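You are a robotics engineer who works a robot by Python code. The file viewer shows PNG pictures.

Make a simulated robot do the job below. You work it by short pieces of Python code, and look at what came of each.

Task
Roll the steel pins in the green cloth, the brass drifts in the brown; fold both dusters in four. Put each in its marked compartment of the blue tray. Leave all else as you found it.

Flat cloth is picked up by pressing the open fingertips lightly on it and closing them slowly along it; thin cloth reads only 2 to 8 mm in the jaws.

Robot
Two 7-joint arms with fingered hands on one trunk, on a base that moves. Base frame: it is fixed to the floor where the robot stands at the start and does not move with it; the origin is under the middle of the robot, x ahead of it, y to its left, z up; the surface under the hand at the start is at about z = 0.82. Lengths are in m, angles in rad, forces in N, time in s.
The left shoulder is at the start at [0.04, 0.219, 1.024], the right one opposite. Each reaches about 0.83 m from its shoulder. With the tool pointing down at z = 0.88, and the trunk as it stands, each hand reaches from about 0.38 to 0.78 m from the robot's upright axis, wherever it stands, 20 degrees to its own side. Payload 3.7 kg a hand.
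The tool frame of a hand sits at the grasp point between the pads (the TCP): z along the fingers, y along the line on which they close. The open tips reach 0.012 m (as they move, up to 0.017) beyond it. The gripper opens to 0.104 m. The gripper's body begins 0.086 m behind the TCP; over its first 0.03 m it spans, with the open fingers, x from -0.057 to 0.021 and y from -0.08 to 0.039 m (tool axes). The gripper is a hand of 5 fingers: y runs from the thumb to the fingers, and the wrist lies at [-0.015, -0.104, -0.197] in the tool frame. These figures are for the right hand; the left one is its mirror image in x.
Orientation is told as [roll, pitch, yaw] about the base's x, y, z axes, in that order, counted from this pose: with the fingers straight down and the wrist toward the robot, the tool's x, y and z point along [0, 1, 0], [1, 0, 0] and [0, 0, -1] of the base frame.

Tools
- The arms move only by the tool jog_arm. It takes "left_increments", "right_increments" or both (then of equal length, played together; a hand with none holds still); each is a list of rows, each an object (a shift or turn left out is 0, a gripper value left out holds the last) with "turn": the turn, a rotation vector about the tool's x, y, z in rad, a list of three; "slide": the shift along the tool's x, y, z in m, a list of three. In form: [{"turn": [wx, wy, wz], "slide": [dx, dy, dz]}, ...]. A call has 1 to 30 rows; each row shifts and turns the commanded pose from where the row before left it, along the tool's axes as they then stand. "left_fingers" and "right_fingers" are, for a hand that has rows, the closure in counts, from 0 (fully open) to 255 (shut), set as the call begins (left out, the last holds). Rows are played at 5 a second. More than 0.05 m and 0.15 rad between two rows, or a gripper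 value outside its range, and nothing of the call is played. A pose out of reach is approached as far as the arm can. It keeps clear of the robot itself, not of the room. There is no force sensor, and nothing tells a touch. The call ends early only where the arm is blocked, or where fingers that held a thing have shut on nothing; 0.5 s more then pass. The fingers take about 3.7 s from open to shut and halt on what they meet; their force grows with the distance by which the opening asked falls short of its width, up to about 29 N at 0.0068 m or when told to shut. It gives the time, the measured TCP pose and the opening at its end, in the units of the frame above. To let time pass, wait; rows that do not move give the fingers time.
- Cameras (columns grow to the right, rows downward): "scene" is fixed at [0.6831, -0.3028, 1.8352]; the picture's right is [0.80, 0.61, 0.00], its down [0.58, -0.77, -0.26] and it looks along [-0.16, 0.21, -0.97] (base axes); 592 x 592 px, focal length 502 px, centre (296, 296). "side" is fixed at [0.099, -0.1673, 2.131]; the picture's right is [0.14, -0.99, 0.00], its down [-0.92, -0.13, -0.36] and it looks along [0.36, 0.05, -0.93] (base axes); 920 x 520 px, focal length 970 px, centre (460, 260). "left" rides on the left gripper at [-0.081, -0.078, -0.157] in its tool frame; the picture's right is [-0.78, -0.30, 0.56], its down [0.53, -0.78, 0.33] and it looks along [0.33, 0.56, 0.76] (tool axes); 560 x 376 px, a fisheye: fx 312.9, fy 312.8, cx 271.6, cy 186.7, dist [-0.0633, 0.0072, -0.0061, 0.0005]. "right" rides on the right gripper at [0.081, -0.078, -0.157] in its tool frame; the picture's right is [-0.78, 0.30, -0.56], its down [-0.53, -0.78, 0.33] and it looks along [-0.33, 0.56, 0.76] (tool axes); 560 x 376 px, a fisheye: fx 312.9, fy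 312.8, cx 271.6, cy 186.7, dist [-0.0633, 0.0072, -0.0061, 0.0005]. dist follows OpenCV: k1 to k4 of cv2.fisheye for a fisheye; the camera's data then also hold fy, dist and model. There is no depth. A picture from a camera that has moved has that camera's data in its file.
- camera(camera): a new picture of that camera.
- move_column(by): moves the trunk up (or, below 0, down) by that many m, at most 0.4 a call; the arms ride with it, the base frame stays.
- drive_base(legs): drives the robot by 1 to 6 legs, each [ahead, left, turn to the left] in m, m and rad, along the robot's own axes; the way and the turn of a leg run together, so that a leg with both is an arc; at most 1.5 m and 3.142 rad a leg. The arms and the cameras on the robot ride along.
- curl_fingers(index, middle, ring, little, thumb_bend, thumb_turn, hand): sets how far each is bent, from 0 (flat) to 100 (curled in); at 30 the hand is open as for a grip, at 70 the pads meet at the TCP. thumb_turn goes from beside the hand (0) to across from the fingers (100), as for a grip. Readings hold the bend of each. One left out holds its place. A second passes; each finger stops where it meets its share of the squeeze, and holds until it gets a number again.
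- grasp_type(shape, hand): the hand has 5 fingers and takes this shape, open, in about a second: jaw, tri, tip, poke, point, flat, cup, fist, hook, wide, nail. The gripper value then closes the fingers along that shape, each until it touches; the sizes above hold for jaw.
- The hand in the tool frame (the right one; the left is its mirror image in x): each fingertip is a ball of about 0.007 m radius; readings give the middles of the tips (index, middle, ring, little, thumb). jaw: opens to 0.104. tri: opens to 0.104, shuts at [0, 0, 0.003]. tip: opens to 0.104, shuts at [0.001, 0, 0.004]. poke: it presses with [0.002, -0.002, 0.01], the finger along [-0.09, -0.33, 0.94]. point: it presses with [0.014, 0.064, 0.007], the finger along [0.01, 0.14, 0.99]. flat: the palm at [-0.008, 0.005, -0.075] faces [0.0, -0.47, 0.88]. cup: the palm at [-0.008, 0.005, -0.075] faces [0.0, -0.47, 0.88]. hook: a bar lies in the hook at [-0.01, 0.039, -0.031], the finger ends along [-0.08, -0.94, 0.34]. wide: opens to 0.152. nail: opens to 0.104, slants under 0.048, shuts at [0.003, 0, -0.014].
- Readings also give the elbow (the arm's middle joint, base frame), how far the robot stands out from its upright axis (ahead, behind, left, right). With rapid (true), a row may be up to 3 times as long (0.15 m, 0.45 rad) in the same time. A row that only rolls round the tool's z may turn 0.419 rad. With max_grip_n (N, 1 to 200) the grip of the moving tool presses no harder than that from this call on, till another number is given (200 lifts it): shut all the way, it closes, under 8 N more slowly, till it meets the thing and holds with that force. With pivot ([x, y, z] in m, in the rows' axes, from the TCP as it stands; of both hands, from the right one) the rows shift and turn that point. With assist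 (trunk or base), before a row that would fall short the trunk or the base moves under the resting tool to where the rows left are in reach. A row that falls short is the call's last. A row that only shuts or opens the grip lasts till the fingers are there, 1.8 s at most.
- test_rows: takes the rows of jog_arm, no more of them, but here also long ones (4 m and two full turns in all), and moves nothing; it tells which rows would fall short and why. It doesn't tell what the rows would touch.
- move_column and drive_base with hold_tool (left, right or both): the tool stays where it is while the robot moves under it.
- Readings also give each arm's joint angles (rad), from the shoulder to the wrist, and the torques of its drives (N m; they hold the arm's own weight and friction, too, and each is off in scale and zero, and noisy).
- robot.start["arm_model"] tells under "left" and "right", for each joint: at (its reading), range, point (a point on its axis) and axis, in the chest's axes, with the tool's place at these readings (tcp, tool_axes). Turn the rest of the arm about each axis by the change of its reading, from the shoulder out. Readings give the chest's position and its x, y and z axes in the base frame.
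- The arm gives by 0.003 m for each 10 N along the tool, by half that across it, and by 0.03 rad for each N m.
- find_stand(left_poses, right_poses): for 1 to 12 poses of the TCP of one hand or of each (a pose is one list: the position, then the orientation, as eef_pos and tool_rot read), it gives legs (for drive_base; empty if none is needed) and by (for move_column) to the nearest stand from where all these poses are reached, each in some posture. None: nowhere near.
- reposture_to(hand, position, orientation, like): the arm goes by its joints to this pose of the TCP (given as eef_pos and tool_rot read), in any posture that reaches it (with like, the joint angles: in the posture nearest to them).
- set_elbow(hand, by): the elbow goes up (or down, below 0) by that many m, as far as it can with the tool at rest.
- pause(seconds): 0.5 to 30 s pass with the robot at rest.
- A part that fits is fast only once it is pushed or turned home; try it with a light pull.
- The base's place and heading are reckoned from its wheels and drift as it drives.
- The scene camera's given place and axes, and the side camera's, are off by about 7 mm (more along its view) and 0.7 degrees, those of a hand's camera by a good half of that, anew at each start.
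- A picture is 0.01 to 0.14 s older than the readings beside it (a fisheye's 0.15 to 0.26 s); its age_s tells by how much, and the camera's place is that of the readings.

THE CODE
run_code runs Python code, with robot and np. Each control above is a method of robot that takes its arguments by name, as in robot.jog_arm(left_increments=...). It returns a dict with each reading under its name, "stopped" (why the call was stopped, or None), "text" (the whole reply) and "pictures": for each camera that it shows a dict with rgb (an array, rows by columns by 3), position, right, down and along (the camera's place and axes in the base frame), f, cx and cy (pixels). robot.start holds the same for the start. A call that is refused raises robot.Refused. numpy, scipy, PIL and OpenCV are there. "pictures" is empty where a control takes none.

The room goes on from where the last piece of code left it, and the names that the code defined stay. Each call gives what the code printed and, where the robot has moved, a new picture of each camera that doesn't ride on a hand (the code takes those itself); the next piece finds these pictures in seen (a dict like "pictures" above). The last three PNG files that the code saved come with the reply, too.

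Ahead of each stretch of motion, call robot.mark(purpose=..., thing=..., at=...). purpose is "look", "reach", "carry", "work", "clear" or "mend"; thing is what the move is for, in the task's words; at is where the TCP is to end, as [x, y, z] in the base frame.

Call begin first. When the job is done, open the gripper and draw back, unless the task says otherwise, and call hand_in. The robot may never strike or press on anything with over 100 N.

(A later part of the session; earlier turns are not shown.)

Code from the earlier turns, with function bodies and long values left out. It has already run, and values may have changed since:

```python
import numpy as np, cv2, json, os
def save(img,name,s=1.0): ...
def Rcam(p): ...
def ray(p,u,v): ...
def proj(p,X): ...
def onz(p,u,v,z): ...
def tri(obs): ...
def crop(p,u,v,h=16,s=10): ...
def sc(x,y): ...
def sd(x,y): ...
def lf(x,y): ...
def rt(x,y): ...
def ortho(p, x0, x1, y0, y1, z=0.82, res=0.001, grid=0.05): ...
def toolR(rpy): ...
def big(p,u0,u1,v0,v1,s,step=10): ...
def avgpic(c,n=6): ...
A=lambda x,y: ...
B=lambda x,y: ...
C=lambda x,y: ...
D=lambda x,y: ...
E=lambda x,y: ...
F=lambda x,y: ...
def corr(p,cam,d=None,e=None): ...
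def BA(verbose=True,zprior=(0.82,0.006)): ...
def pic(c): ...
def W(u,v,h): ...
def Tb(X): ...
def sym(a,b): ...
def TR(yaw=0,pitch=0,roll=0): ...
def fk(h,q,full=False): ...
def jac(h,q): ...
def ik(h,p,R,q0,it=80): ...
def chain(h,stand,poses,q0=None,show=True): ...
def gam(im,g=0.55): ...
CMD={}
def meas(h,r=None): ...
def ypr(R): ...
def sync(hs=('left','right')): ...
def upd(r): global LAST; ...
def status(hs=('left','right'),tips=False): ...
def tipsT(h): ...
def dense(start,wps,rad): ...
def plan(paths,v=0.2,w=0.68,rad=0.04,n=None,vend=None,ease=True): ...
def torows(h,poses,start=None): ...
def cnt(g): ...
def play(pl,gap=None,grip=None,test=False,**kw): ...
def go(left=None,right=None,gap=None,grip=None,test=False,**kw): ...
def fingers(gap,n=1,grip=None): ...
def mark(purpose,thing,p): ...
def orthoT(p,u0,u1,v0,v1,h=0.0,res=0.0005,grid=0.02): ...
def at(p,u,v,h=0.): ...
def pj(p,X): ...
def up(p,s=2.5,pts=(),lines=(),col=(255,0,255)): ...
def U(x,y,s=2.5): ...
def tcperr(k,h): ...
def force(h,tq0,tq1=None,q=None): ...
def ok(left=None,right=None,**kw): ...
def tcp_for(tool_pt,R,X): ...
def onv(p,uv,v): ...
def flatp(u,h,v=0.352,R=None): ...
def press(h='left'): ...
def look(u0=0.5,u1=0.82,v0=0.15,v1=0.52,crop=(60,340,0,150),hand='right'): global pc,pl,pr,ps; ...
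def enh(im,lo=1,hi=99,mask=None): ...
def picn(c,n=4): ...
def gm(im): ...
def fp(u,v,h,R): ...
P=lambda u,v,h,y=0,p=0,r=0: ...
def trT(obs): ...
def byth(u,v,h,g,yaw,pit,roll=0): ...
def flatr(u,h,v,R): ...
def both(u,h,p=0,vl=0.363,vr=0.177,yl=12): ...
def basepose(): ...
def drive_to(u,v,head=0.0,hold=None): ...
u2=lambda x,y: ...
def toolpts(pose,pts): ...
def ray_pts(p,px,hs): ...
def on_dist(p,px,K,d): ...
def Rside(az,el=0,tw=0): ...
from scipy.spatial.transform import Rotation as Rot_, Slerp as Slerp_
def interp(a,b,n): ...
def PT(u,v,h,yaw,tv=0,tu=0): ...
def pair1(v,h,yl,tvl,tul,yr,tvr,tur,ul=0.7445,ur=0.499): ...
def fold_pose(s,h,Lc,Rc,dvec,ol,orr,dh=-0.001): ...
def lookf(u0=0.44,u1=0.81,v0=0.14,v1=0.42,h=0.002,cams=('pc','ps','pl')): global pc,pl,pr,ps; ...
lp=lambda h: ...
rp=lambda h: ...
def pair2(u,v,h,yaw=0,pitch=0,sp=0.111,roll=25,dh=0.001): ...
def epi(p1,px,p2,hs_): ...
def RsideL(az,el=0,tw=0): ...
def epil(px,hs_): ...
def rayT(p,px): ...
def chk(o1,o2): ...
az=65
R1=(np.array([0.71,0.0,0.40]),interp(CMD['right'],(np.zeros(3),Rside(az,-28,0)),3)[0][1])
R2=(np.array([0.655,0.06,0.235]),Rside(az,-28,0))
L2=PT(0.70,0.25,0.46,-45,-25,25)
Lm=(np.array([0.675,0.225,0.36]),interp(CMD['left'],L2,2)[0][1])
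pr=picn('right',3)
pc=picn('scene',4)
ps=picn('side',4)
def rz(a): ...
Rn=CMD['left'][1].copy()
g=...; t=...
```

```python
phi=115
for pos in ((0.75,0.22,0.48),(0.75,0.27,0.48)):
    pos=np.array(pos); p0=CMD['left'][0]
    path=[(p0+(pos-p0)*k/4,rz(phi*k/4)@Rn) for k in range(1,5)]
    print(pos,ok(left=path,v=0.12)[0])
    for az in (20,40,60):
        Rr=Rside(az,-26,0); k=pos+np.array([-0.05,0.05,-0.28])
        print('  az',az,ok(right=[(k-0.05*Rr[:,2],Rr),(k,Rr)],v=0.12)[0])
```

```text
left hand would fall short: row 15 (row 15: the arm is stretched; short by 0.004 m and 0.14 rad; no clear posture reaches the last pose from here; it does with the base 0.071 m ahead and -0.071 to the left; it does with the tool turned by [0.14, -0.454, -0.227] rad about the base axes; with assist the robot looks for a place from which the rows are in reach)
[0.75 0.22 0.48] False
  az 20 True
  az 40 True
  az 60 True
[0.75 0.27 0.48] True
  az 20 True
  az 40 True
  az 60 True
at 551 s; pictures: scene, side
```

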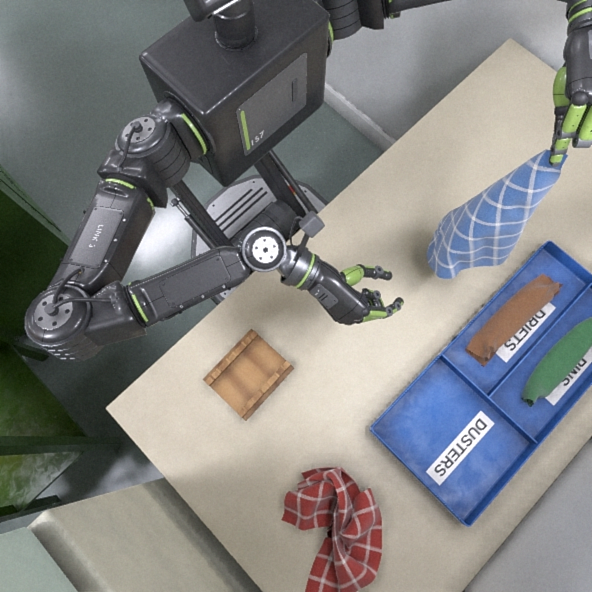

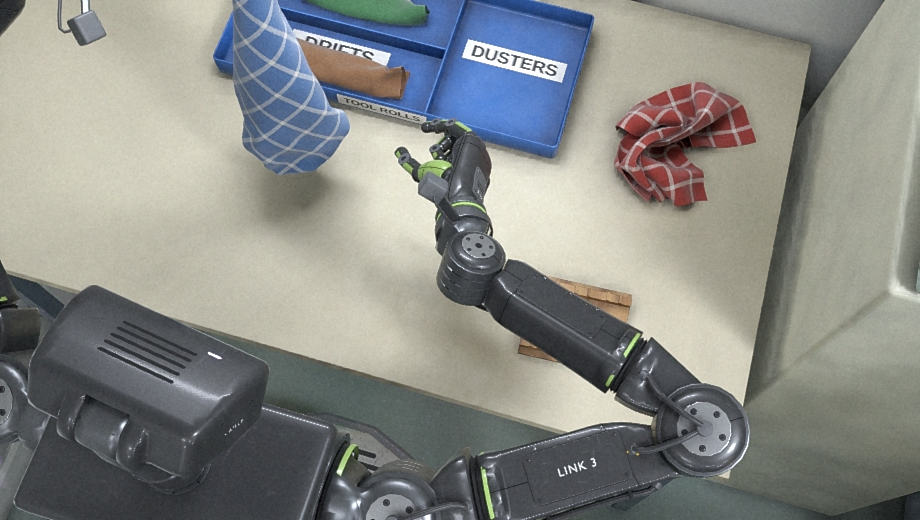

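```python
pos=np.array((0.74,0.27,0.47)); p0=CMD['left'][0]
path=[(p0+(pos-p0)*k/4,rz(phi*k/4)@Rn) for k in range(1,5)]
Rp=(np.array([0.61,0.18,0.19]),Rside(48,-26,0))
g,t=ok(left=path,right=[Rp],v=0.1)
if g:
    mark('reach','blue duster (second corner)',Rp[0])
    go(left=path,right=[Rp],n=24)
    robot.pause(seconds=2.0); sync()
    status(['left','right'])
    pl=picn('left',2); pr=picn('right',3); pc=picn('scene',2); ps=picn('side',2)
    save(gam(pl['rgb']),'a.png',2); save(gam(pr['rgb']),'b.png',2)
```

```text
t 557.4 base [0.176 0.16 ] head -0.1 chest z 1.092
  left [0.7406 0.2709 0.4698] [ 63.7 -35.1   2.1] meas-cmd mm [0. 0. 0.] gap 0.0 bend [70.0, 100.0, 100.0, 100.0, 70.0, 100.0] 
      elbow [0.45 0.29 0.47] q [2.321, -0.225, -1.988, 0.621, 1.096, -2.023, 1.361] tq [20.52, 4.25, 1.77, -0.59, -1.18, 0.33, -0.04]
  right [0.6098 0.1789 0.1903] [-41.7   0.4  63.7] meas-cmd mm [0. 0. 0.] gap 0.0317 bend [58.0, 93.0, 95.0, 96.0, 58.0, 100.0] 
      elbow [ 0.51 -0.15  0.35] q [1.854, 0.344, -1.831, 2.409, -2.635, 1.731, 0.112] tq [12.67, 1.13, 5.8, -1.0, -1.0, 0.43, -0.01]
at 560 s; pictures: scene, side, a.png, b.png
```

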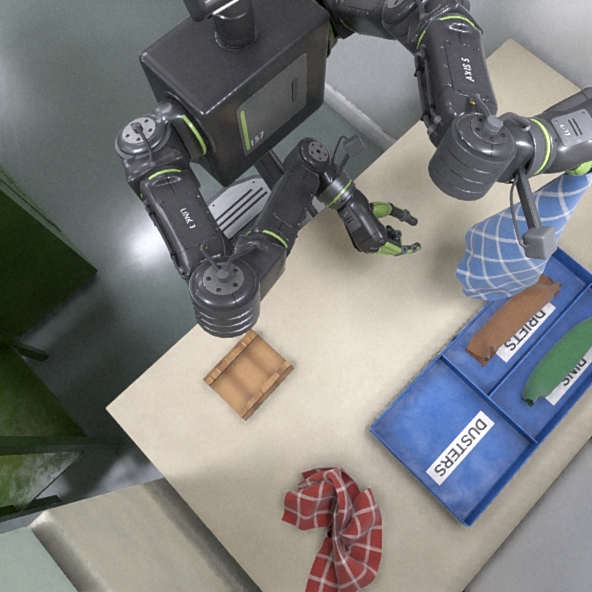

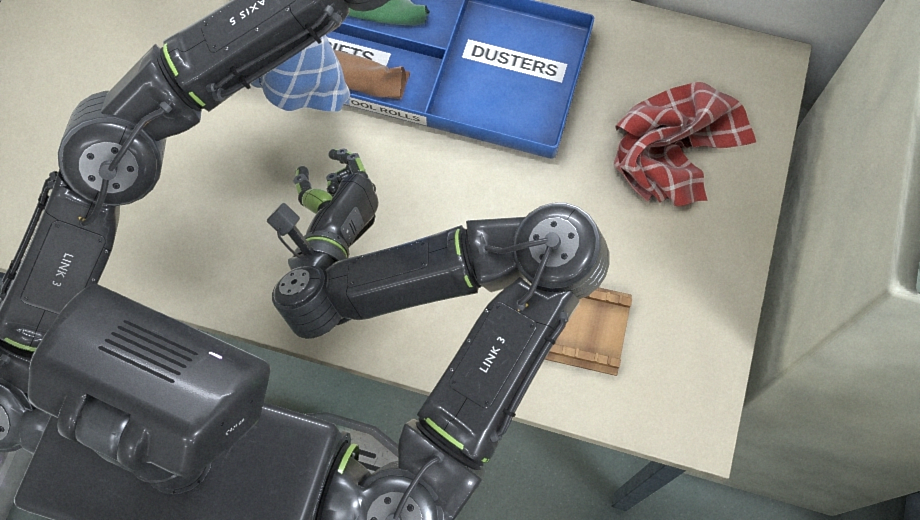

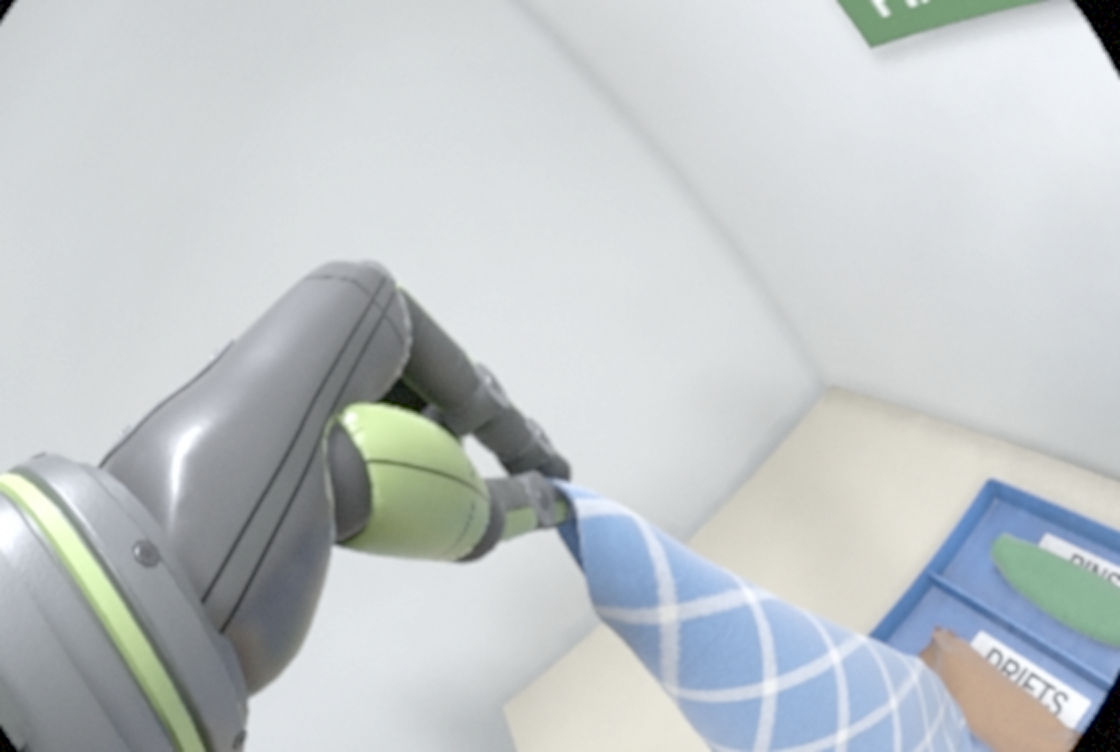

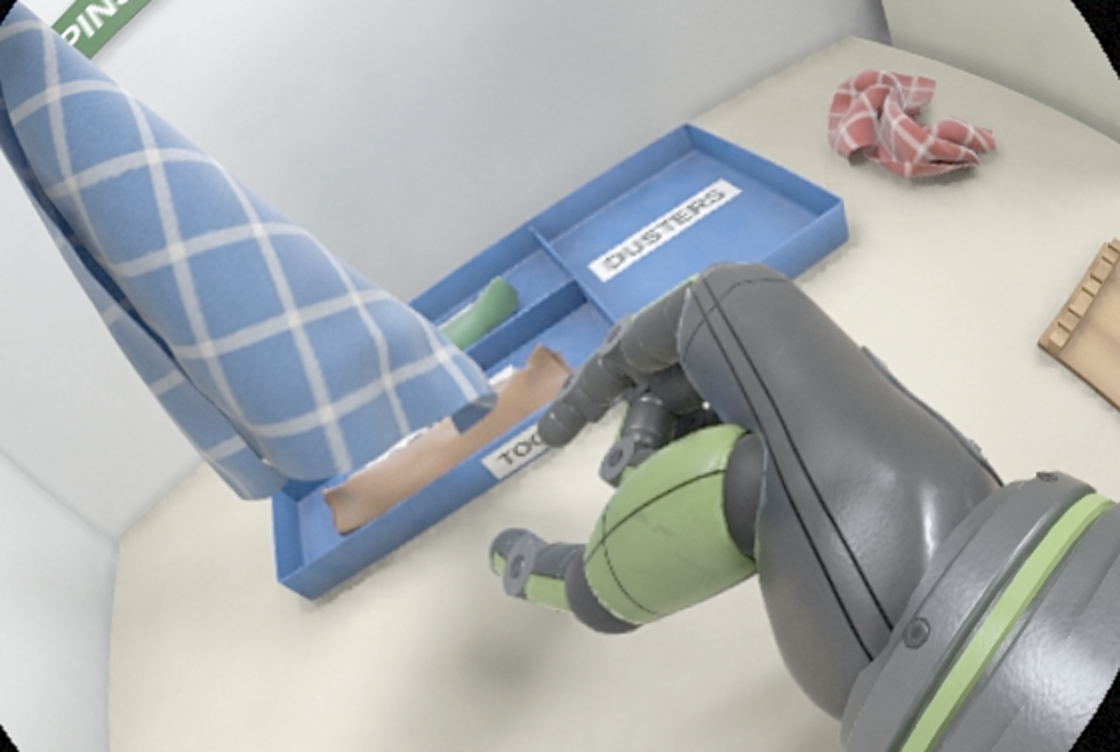

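```python
pr=picn('right',6); pc=picn('scene',4); ps=picn('side',4)
save(gam(big(pr,30,260,90,270,4.6,10)),'a.png'); save(gam(big(ps,230,370,20,130,7,10)),'b.png'); save(gam(big(pc,440,592,160,320,6,10)),'c.png')
```

```text
at 560 s; pictures: a.png, b.png, c.png
```

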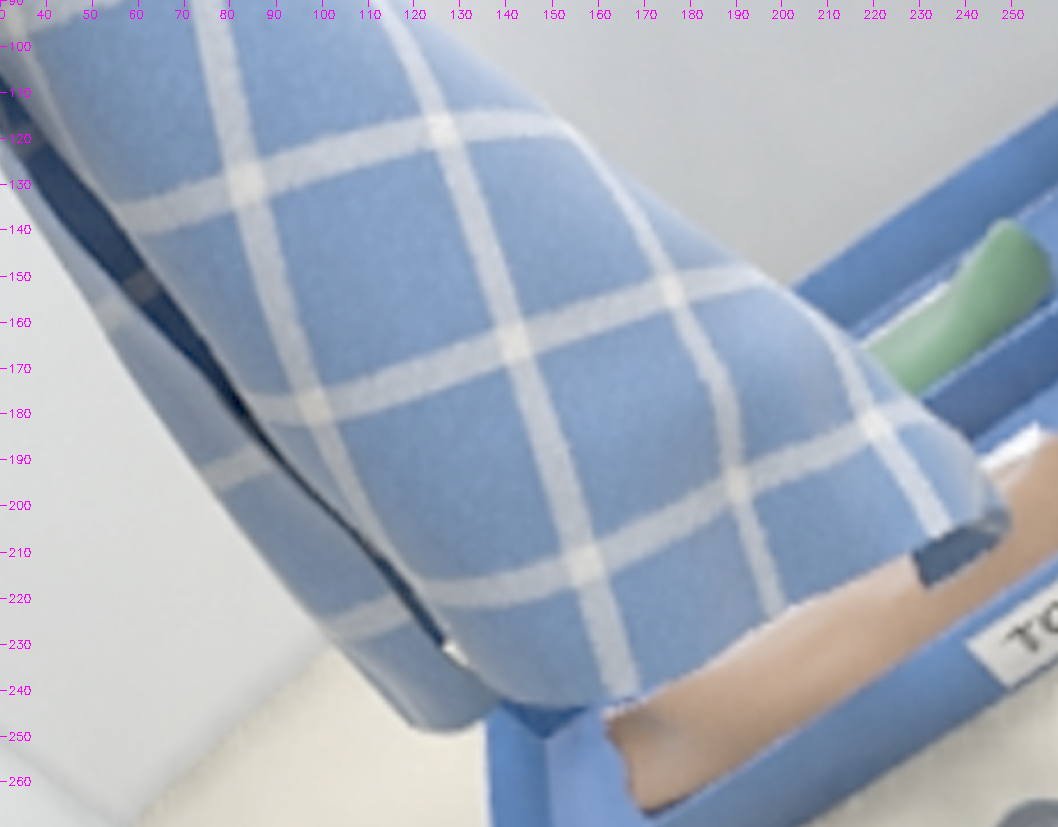

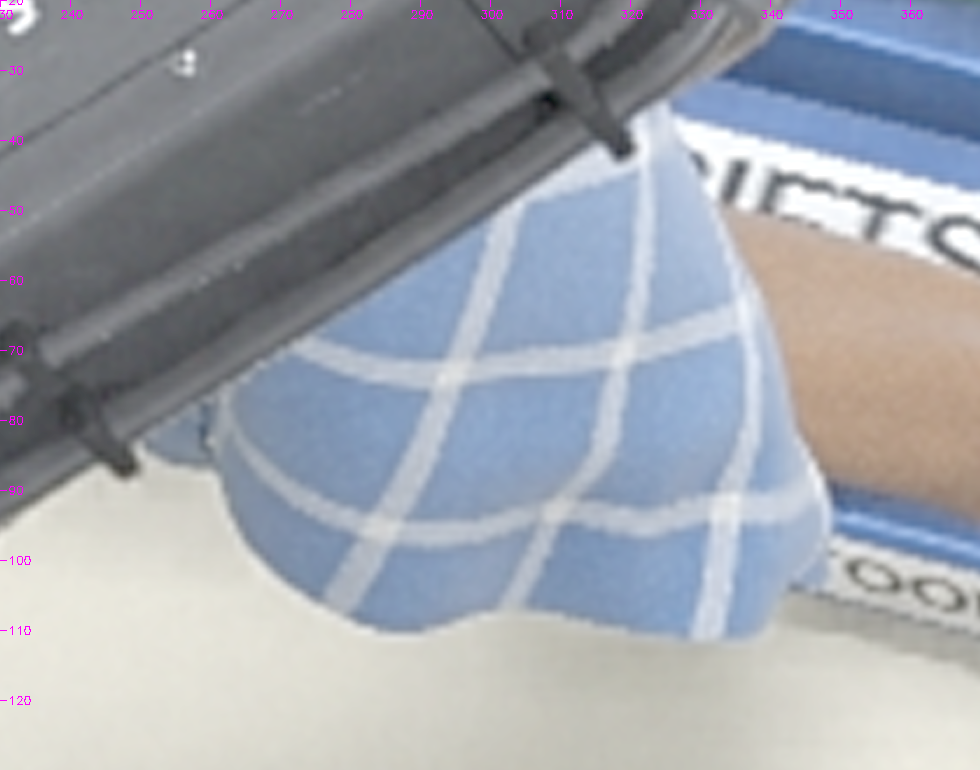

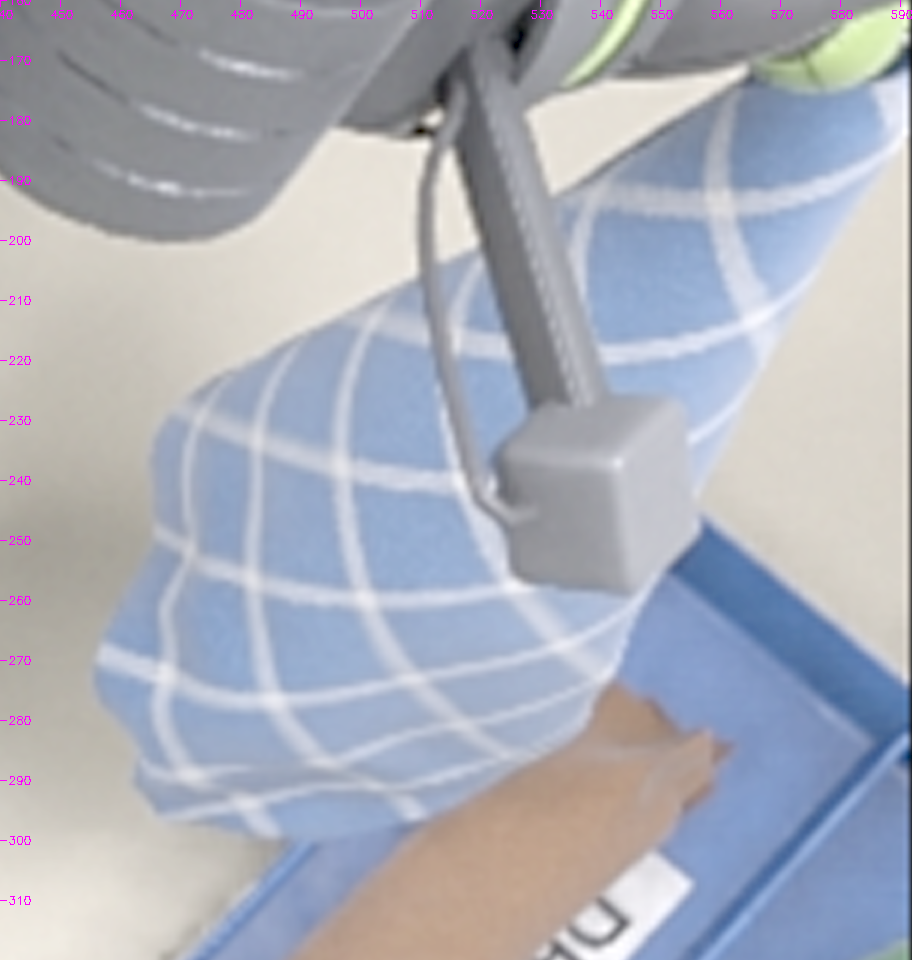

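```python
for a,b in (((165,245),(278,108)),((198,224),(303,107)),((234,206),(331,111)),((157,213),(285,96)),((120,219),(262,82)),((122,249),(253,85)),((138,244),(260,86)),((232,217),(345,104))):
    print(a,b,end=' '); chk((pr,a),(ps,b))
print(Tb(np.array(pr['position'])))
save(gam(big(pr,80,170,190,265,12,5)),'a.png'); save(gam(big(ps,240,290,60,110,18,5)),'b.png')
```

```text
(165, 245) (278, 108) [0.6682 0.2563 0.1894] res [ 2.4 -1.8] [-2.  -0.1]
(198, 224) (303, 107) [0.689  0.2311 0.1708] res [ 1.9 -0.8] [-1.4 -0.6]
(234, 206) (331, 111) [0.7038 0.1992 0.1518] res [ 2.1 -0.3] [-1.3 -0.8]
(157, 213) (285, 96) [0.6761 0.2439 0.2134] res [ 1.5 -0.7] [-1.1 -0.2]
(120, 219) (262, 82) [0.6796 0.2732 0.2281] res [ 0.8 -0.4] [-0.7 -0.1]
(122, 249) (253, 85) [0.6834 0.2954 0.2026] res [ 2.7 -3.2] [-3.   0.5]
(138, 244) (260, 86) [0.693  0.2894 0.1891] res [ 1.2 -0.9] [-1.1 -0.1]
(232, 217) (345, 104) [0.7449 0.2087 0.1044] res [ 9.9 -3.8] [-8.1 -3.3]
[0.4808 0.152  0.3345]
at 560 s; pictures: a.png, b.png
```

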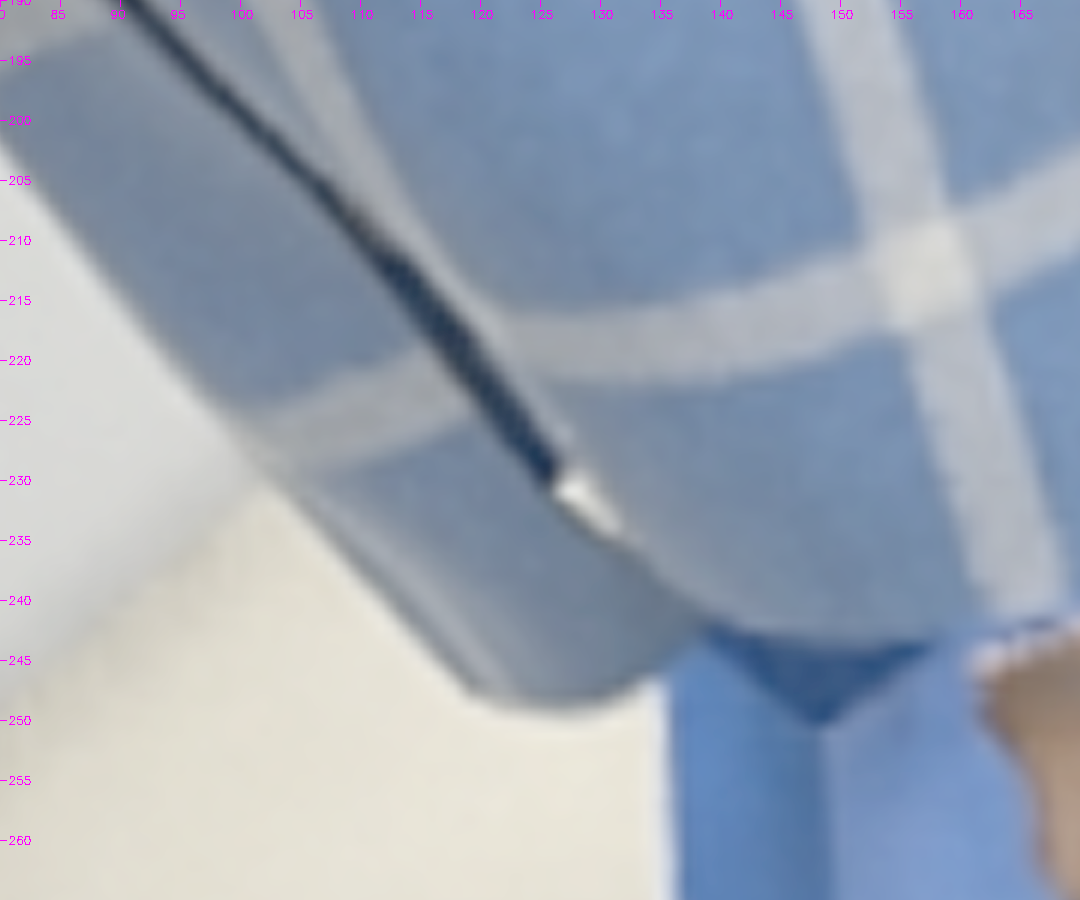

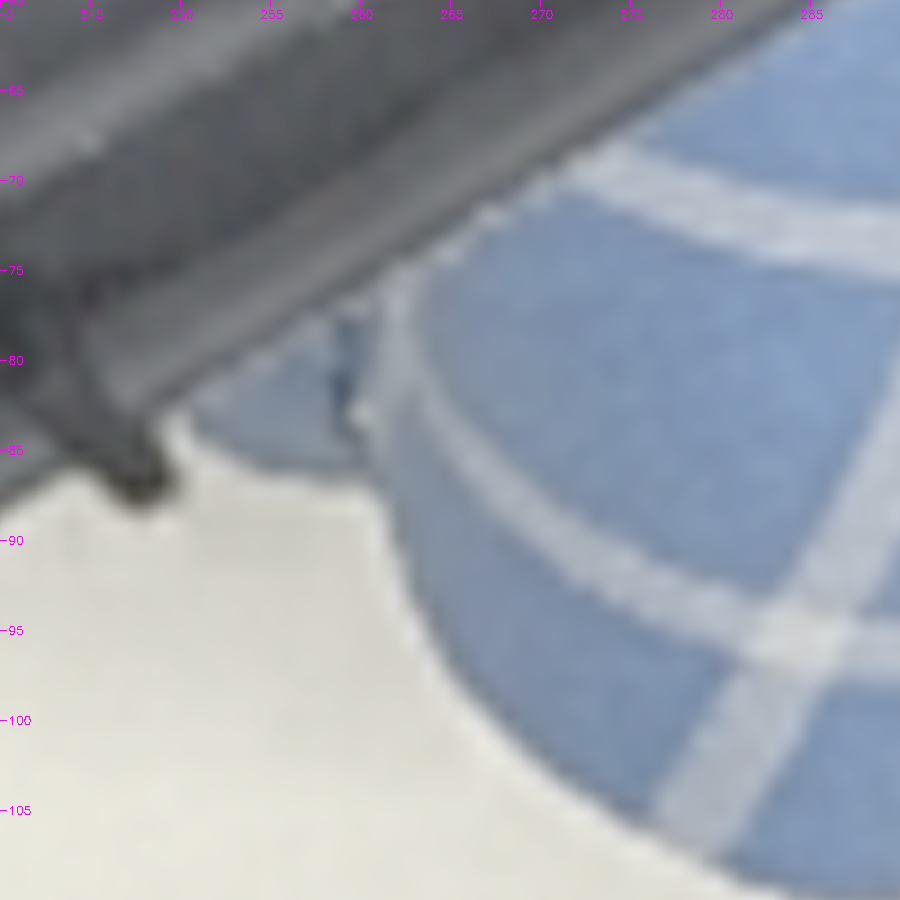

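```python
for pos,yaw,pitch,roll in (((0.70,0.30,0.43),62,0,0),((0.68,0.30,0.43),62,15,0),((0.66,0.28,0.43),62,25,0),((0.68,0.30,0.43),62,10,20),((0.68,0.30,0.43),62,10,-20),((0.68,0.25,0.43),45,15,0)):
    L=P(*pos,yaw,pitch,roll); print(pos,yaw,pitch,roll, np.round(L[1][:,0],2)); print(ok(left=[L],v=0.1)[0])
for az in (0,10,20):
    Rr=Rside(az,-20,0); k=np.array([0.68,0.30,0.2]); print(az,ok(right=[(k-0.05*Rr[:,2],Rr),(k,Rr)],v=0.1)[0])
print(robot.start['arm_model']['right'])
```

```text
(0.7, 0.3, 0.43) 62 0 0 [-0.88  0.47  0.  ]
True
(0.68, 0.3, 0.43) 62 15 0 [-0.88  0.47  0.  ]
True
(0.66, 0.28, 0.43) 62 25 0 [-0.88  0.47  0.  ]
True
(0.68, 0.3, 0.43) 62 10 20 [-0.8   0.49  0.34]
left hand would fall short: row 4, 5, 6, 7 (row 4: the arm would meet the robot's body; short by 0.011 m and 0.122 rad; the last pose is in reach with the trunk moved by 0.1 m; with assist the robot looks for a place from which the rows are in reach)
False
(0.68, 0.3, 0.43) 62 10 -20 [-0.86  0.39 -0.34]
True
(0.68, 0.25, 0.43) 45 15 0 [-0.71  0.71  0.  ]
True
right hand would fall short: row 6, 7, 8 (row 6: the arm would meet the robot's body; short by 0.014 m and 0.105 rad; no clear posture reaches the last pose from here; it does with the base 0.0 m ahead and 0.1 to the left; it does with the tool turned by [0.087, -0.017, 0.244] rad about the base axes; with assist the robot looks for a place from which the rows are in reach)
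0 False
right hand would fall short: row 6, 7 (row 6: joint 2, 6 at its end (1 is at the shoulder); short by 0.009 m and 0.07 rad; no clear posture reaches the last pose from here; it does with the base 0.0 m ahead and 0.1 to the left; it does with the tool turned by [0.087, 0.0, 0.244] rad about the base axes; with assist the robot looks for a place from which the rows are in reach)
10 False
20 True
{'at': [0.96918, 1.25018, -0.34104, 2.21814, -1.823, 1.74515, -2.40995], 'range': [[-1.15192, 2.96706], [-0.40143, 2.56563], [-2.56563, 2.56563], [0.03491, 2.51327], [-2.86234, 2.86234], [-2.00713, 2.00713], [-3.00197, 3.00197]], 'point': [[0.0385, -0.1493, 0.0008], [0.0385, -0.2178, 0.0009], [0.0632, -0.3081, -0.0159], [0.1368, -0.5168, -0.0432], [0.1952, -0.4691, 0.016], [0.2901, -0.3382, 0.1322], [0.3237, -0.3383, 0.0886]], 'axis': [[0.0, -1.0, 0.0013], [-0.5647, -0.0011, -0.8253], [0.2601, -0.9493, -0.1767], [-0.5493, -0.296, 0.7814], [0.4766, 0.6572, 0.584], [-0.5276, 0.7451, -0.408], [0.6099, -0.002, -0.7925]], 'slides': [False, False, False, False, False, False, False], 'tcp': [0.3966, -0.3236, -0.064], 'tool_axes': [[0.0025, 1.0, -0.0006], [0.9999, -0.0025, 0.0102], [0.0102, -0.0006, -0.9999]]}
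at 560 s; pictures: scene, side
```

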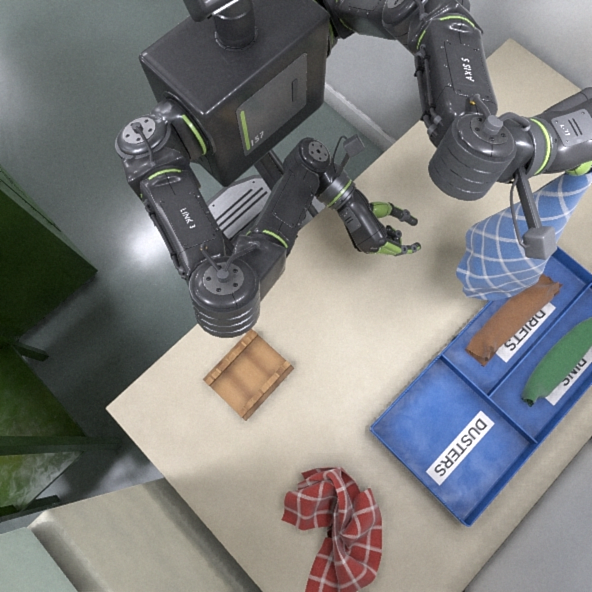

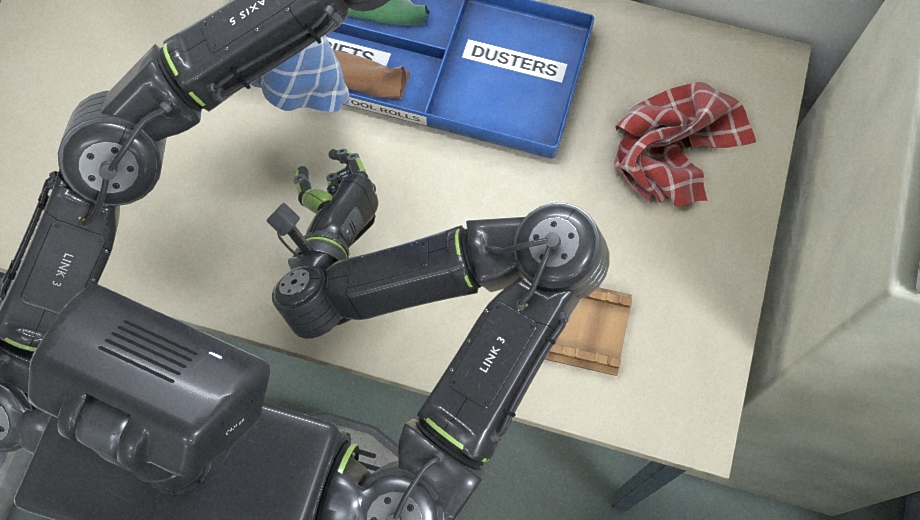

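```python
L=P(0.705,0.28,0.435,62,10,0)
g,t=ok(left=[L],v=0.1)
if g:
    mark('mend','blue duster',L[0])
    go(left=[L],n=12)
    robot.pause(seconds=1.5); sync()
    status(['left','right'])
    pl=picn('left',2); pr=picn('right',3); pc=picn('scene',2); ps=picn('side',2)
    save(gam(pl['rgb']),'a.png',2); save(gam(pr['rgb']),'b.png',2)
```

```text
t 563.1 base [0.176 0.16 ] head -0.1 chest z 1.091
  left [0.7051 0.2803 0.4355] [62.4 10.5  0.2] meas-cmd mm [0. 0. 0.] gap 0.0 bend [70.0, 100.0, 100.0, 100.0, 70.0, 100.0] 
      elbow [0.43 0.35 0.5 ] q [2.417, -0.052, -2.159, 0.506, 1.986, -2.016, 1.382] tq [18.2, 1.2, 1.9, -0.97, -0.77, 0.18, -0.1]
  right [0.6097 0.1793 0.1903] [-41.7   0.4  63.6] meas-cmd mm [0. 0. 0.] gap 0.0317 bend [58.0, 93.0, 95.0, 96.0, 58.0, 100.0] 
      elbow [ 0.51 -0.15  0.35] q [1.855, 0.346, -1.829, 2.409, -2.634, 1.731, 0.11] tq [12.85, 1.1, 5.47, -1.03, -1.03, 0.43, -0.01]
at 565 s; pictures: scene, side, a.png, b.png
```

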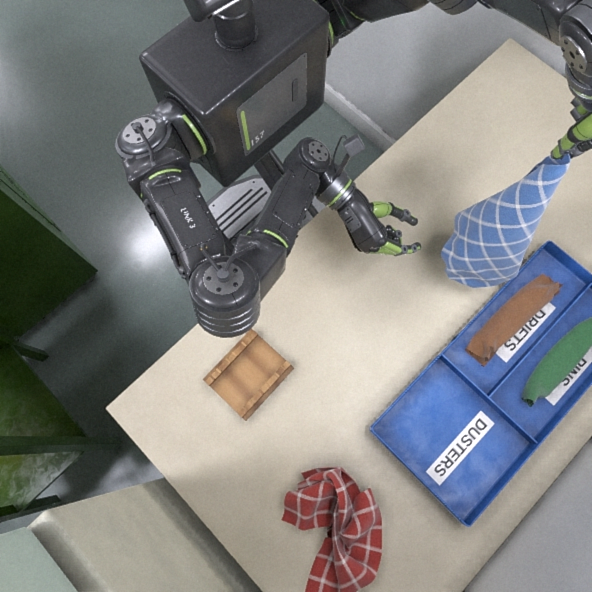

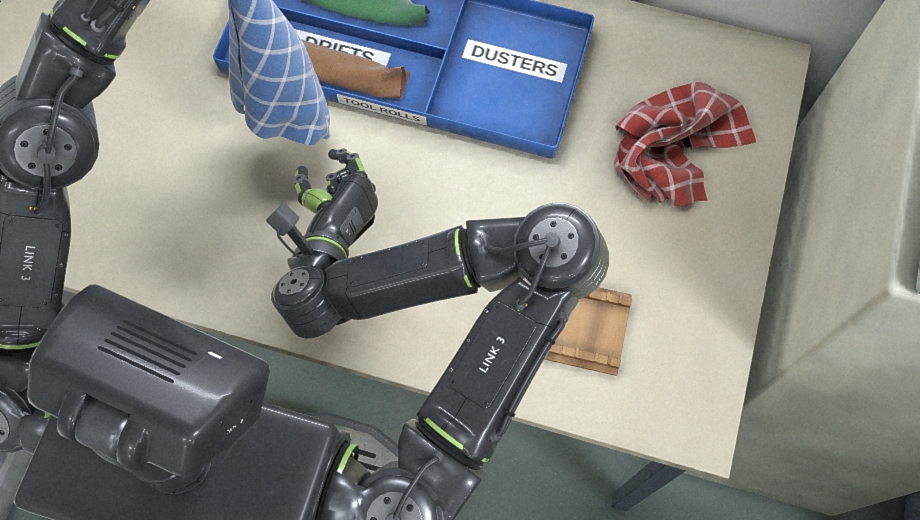

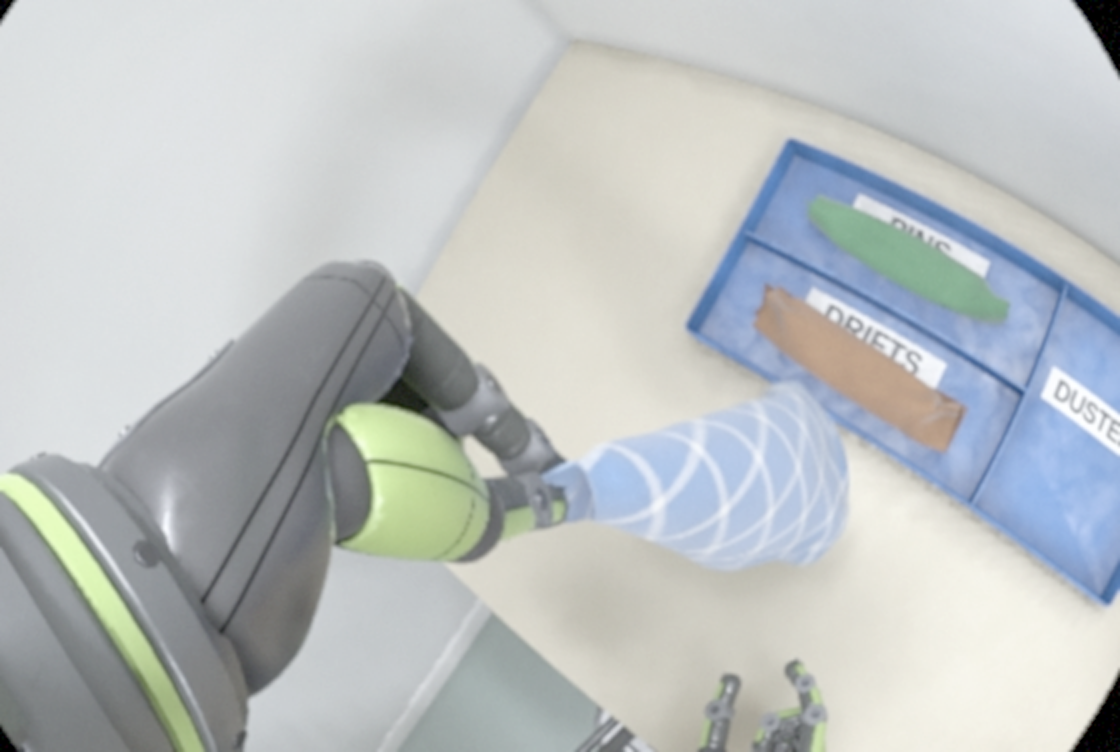

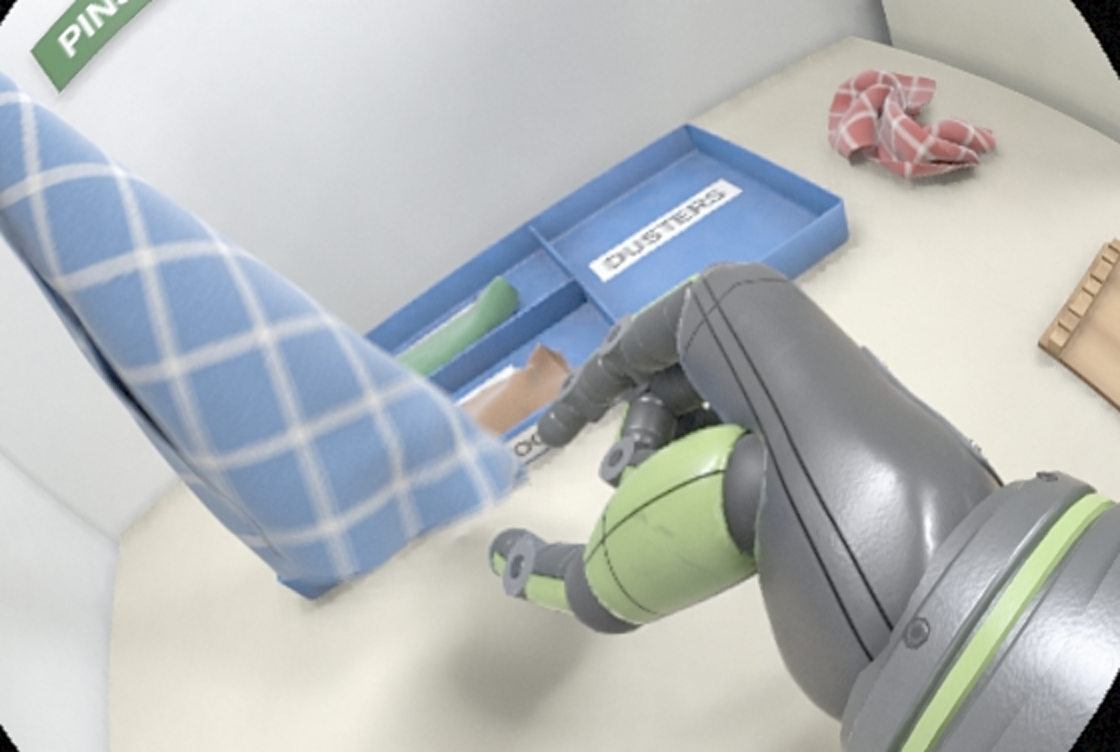

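```python
Lp=[P(0.72,0.31,0.445,25,0,0),P(0.745,0.32,0.445,-20,-5,0),PT(0.77,0.32,0.44,-55,-8,8),PT(0.775,0.32,0.425,-80,-8,12)]
Ld=[PT(0.72,0.315,0.395,-80,-8,10),PT(0.63,0.305,0.335,-80,-8,5),PT(0.555,0.30,0.255,-80,-8,0)]
Rw=[(np.array([0.61,0.10,0.20]),Rside(55,-35,0)),P(0.66,0.06,0.19,60,-25,0)]
print(ok(left=Lp+Ld,v=0.1)[0]); print(ok(right=Rw,v=0.1)[0])
print(np.round(CMD['right'][1],2)); print(np.round(Rw[-1][1],2))
```

```text
True
True
[[ 0.3   0.75  0.59]
 [ 0.33 -0.67  0.67]
 [ 0.9  -0.01 -0.44]]
[[-0.87  0.45  0.21]
 [ 0.5   0.78  0.37]
 [ 0.    0.42 -0.91]]
at 568 s; pictures: scene, side
```

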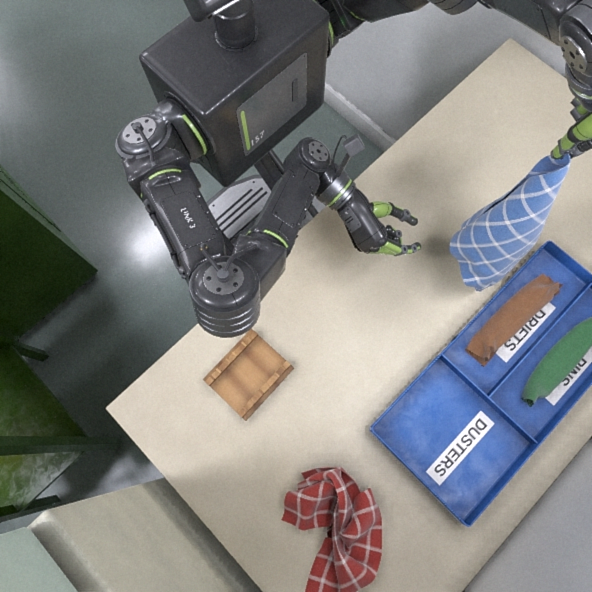

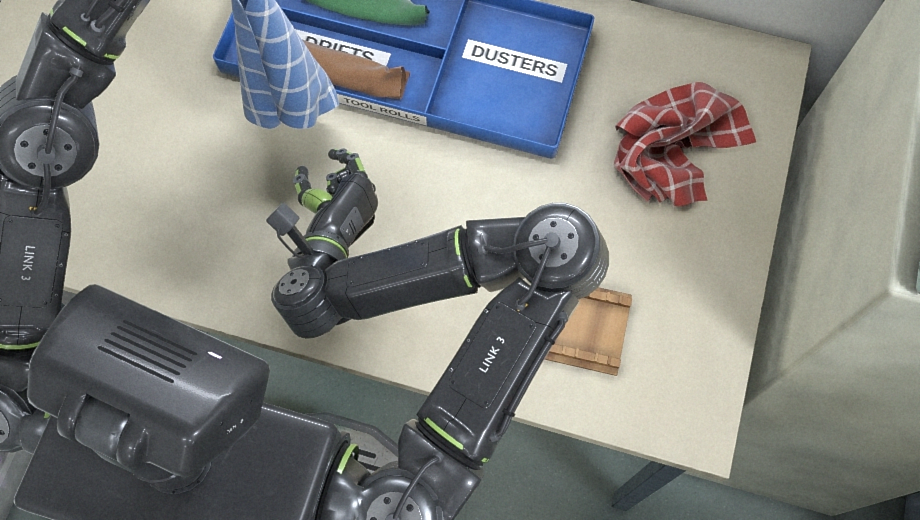

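```python
robot.pause(seconds=2.0); sync()
pr=picn('right',3); pc=picn('scene',2); ps=picn('side',2)
save(gam(pr['rgb']),'a.png',2); save(gam(big(ps,220,360,20,160,6,10)),'b.png')
```

```text
at 573 s; pictures: scene, side, a.png, b.png
```

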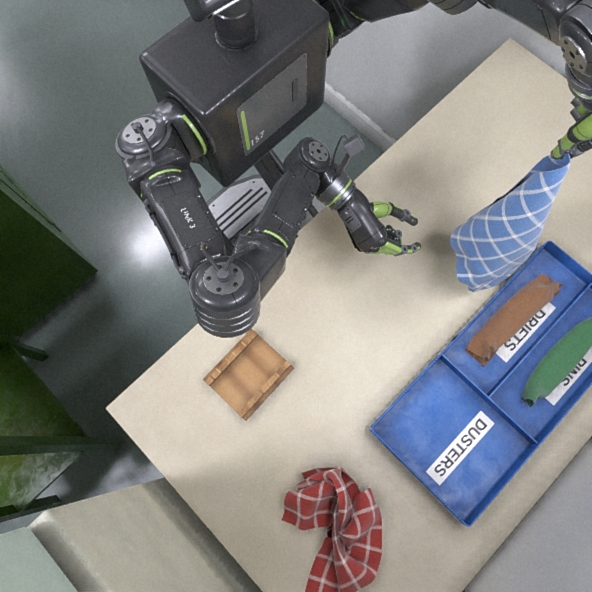

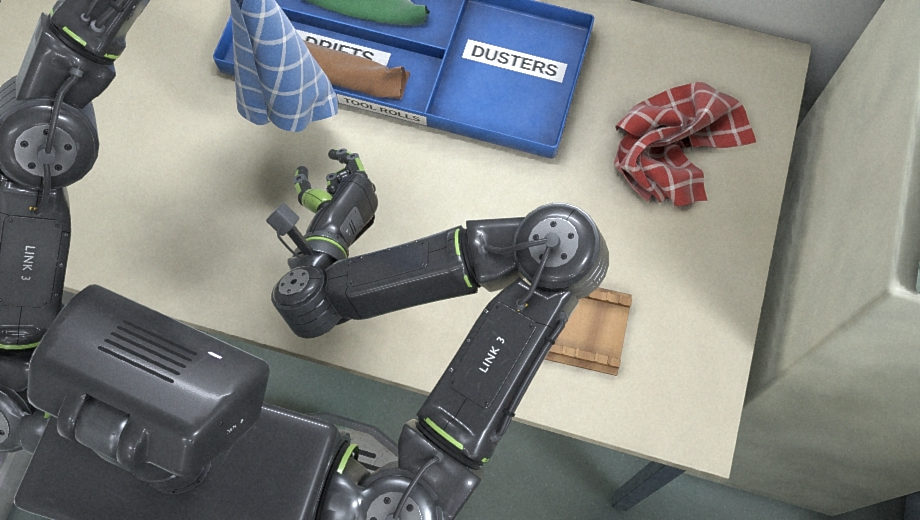

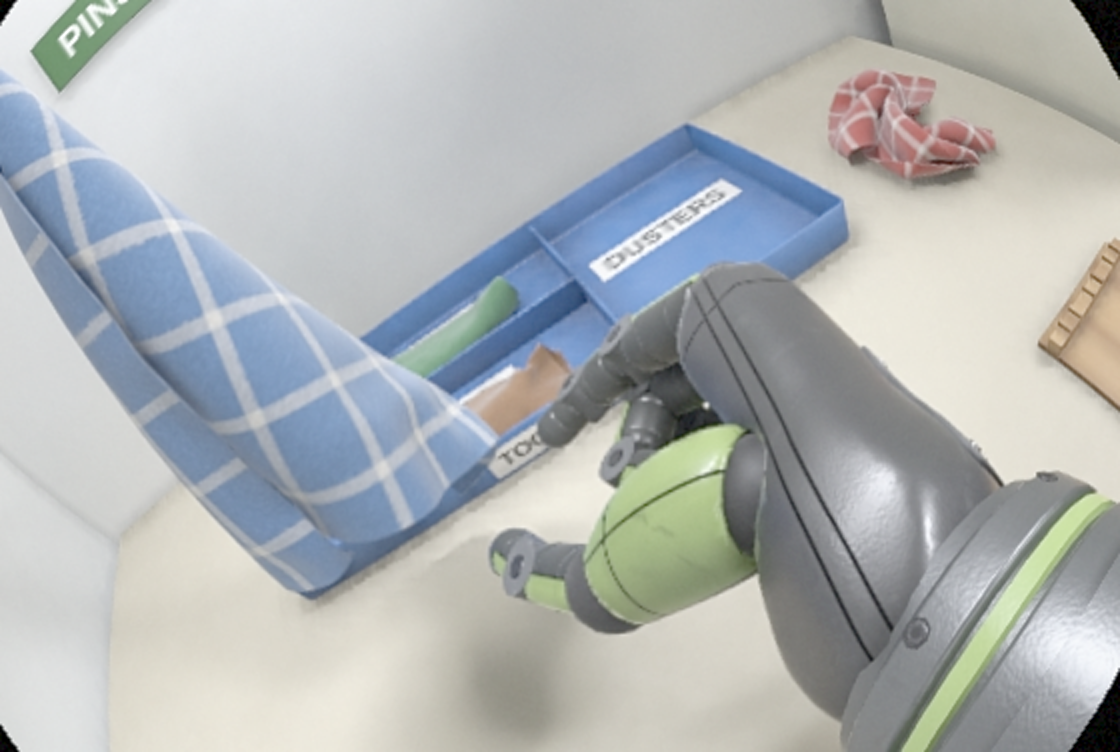

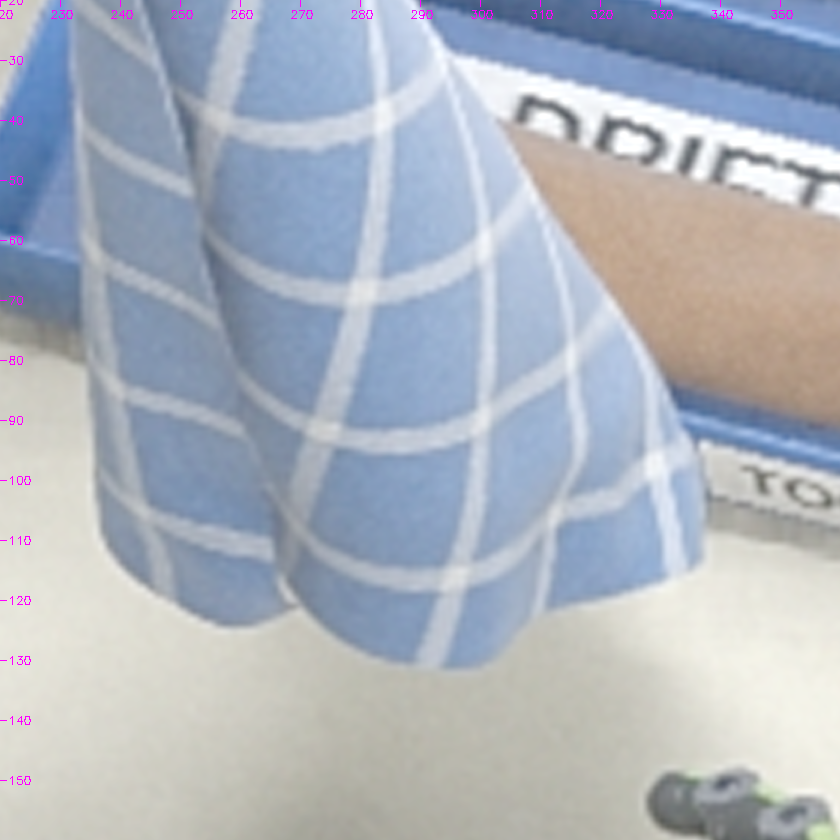

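```python
pr=picn('right',4); ps=picn('side',3); pc=picn('scene',2)
save(gam(big(pr,100,260,200,310,6.5,10)),'a.png'); save(gam(big(ps,220,360,60,160,7,10)),'b.png')
for az,el in ((105,45),(90,45),(75,40),(105,25),(90,25),(120,30),(60,50)):
    Rr=Rside(az,el,0); k=np.array([0.65,0.28,0.17])
    m=(np.array([0.63,0.2,0.14]),interp(CMD['right'],(k,Rr),2)[0][1])
    print(az,el,ok(right=[m,(k-0.04*Rr[:,2],Rr),(k,Rr)],v=0.1)[0])
```

```text
right hand would fall short: row 2, 3, 4, 5, 6, 7, 8, 9, 10, 11, 12 (row 2: joint 5 at its end (1 is at the shoulder); short by 0.003 m and 0.035 rad; another posture of the arm reaches the last pose; with assist the robot looks for a place from which the rows are in reach)
105 45 False
right hand would fall short: row 3, 4, 5, 6, 7, 8, 9, 10, 11 (row 3: joint 3, 5 at its end (1 is at the shoulder); short by 0.009 m and 0.105 rad; another posture of the arm reaches the last pose; with assist the robot looks for a place from which the rows are in reach)
90 45 False
right hand would fall short: row 3, 4, 5, 6, 7, 8, 9, 10 (row 3: joint 3, 5 at its end (1 is at the shoulder); short by 0.007 m and 0.07 rad; another posture of the arm reaches the last pose; with assist the robot looks for a place from which the rows are in reach)
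75 40 False
right hand would fall short: row 2, 3, 4, 5, 6, 7, 8, 9, 10, 11 (row 2: joint 5 at its end (1 is at the shoulder); short by 0.004 m and 0.052 rad; another posture of the arm reaches the last pose; with assist the robot looks for a place from which the rows are in reach)
105 25 False
right hand would fall short: row 2, 3, 4, 5, 6, 7, 8, 9 (row 2: joint 5 at its end (1 is at the shoulder); short by 0.005 m and 0.052 rad; another posture of the arm reaches the last pose; with assist the robot looks for a place from which the rows are in reach)
90 25 False
right hand would fall short: row 2, 3, 4, 5, 6, 7, 8, 9, 10, 11, 12 (row 2: joint 5 at its end (1 is at the shoulder); short by 0.004 m and 0.052 rad; another posture of the arm reaches the last pose; with assist the robot looks for a place from which the rows are in reach)
120 30 False
right hand would fall short: row 4, 5, 6, 7, 8, 9, 10 (row 4: joint 3, 5 at its end (1 is at the shoulder); short by 0.007 m and 0.087 rad; another posture of the arm reaches the last pose; with assist the robot looks for a place from which the rows are in reach)
60 50 False
at 574 s; pictures: scene, side, a.png, b.png
```

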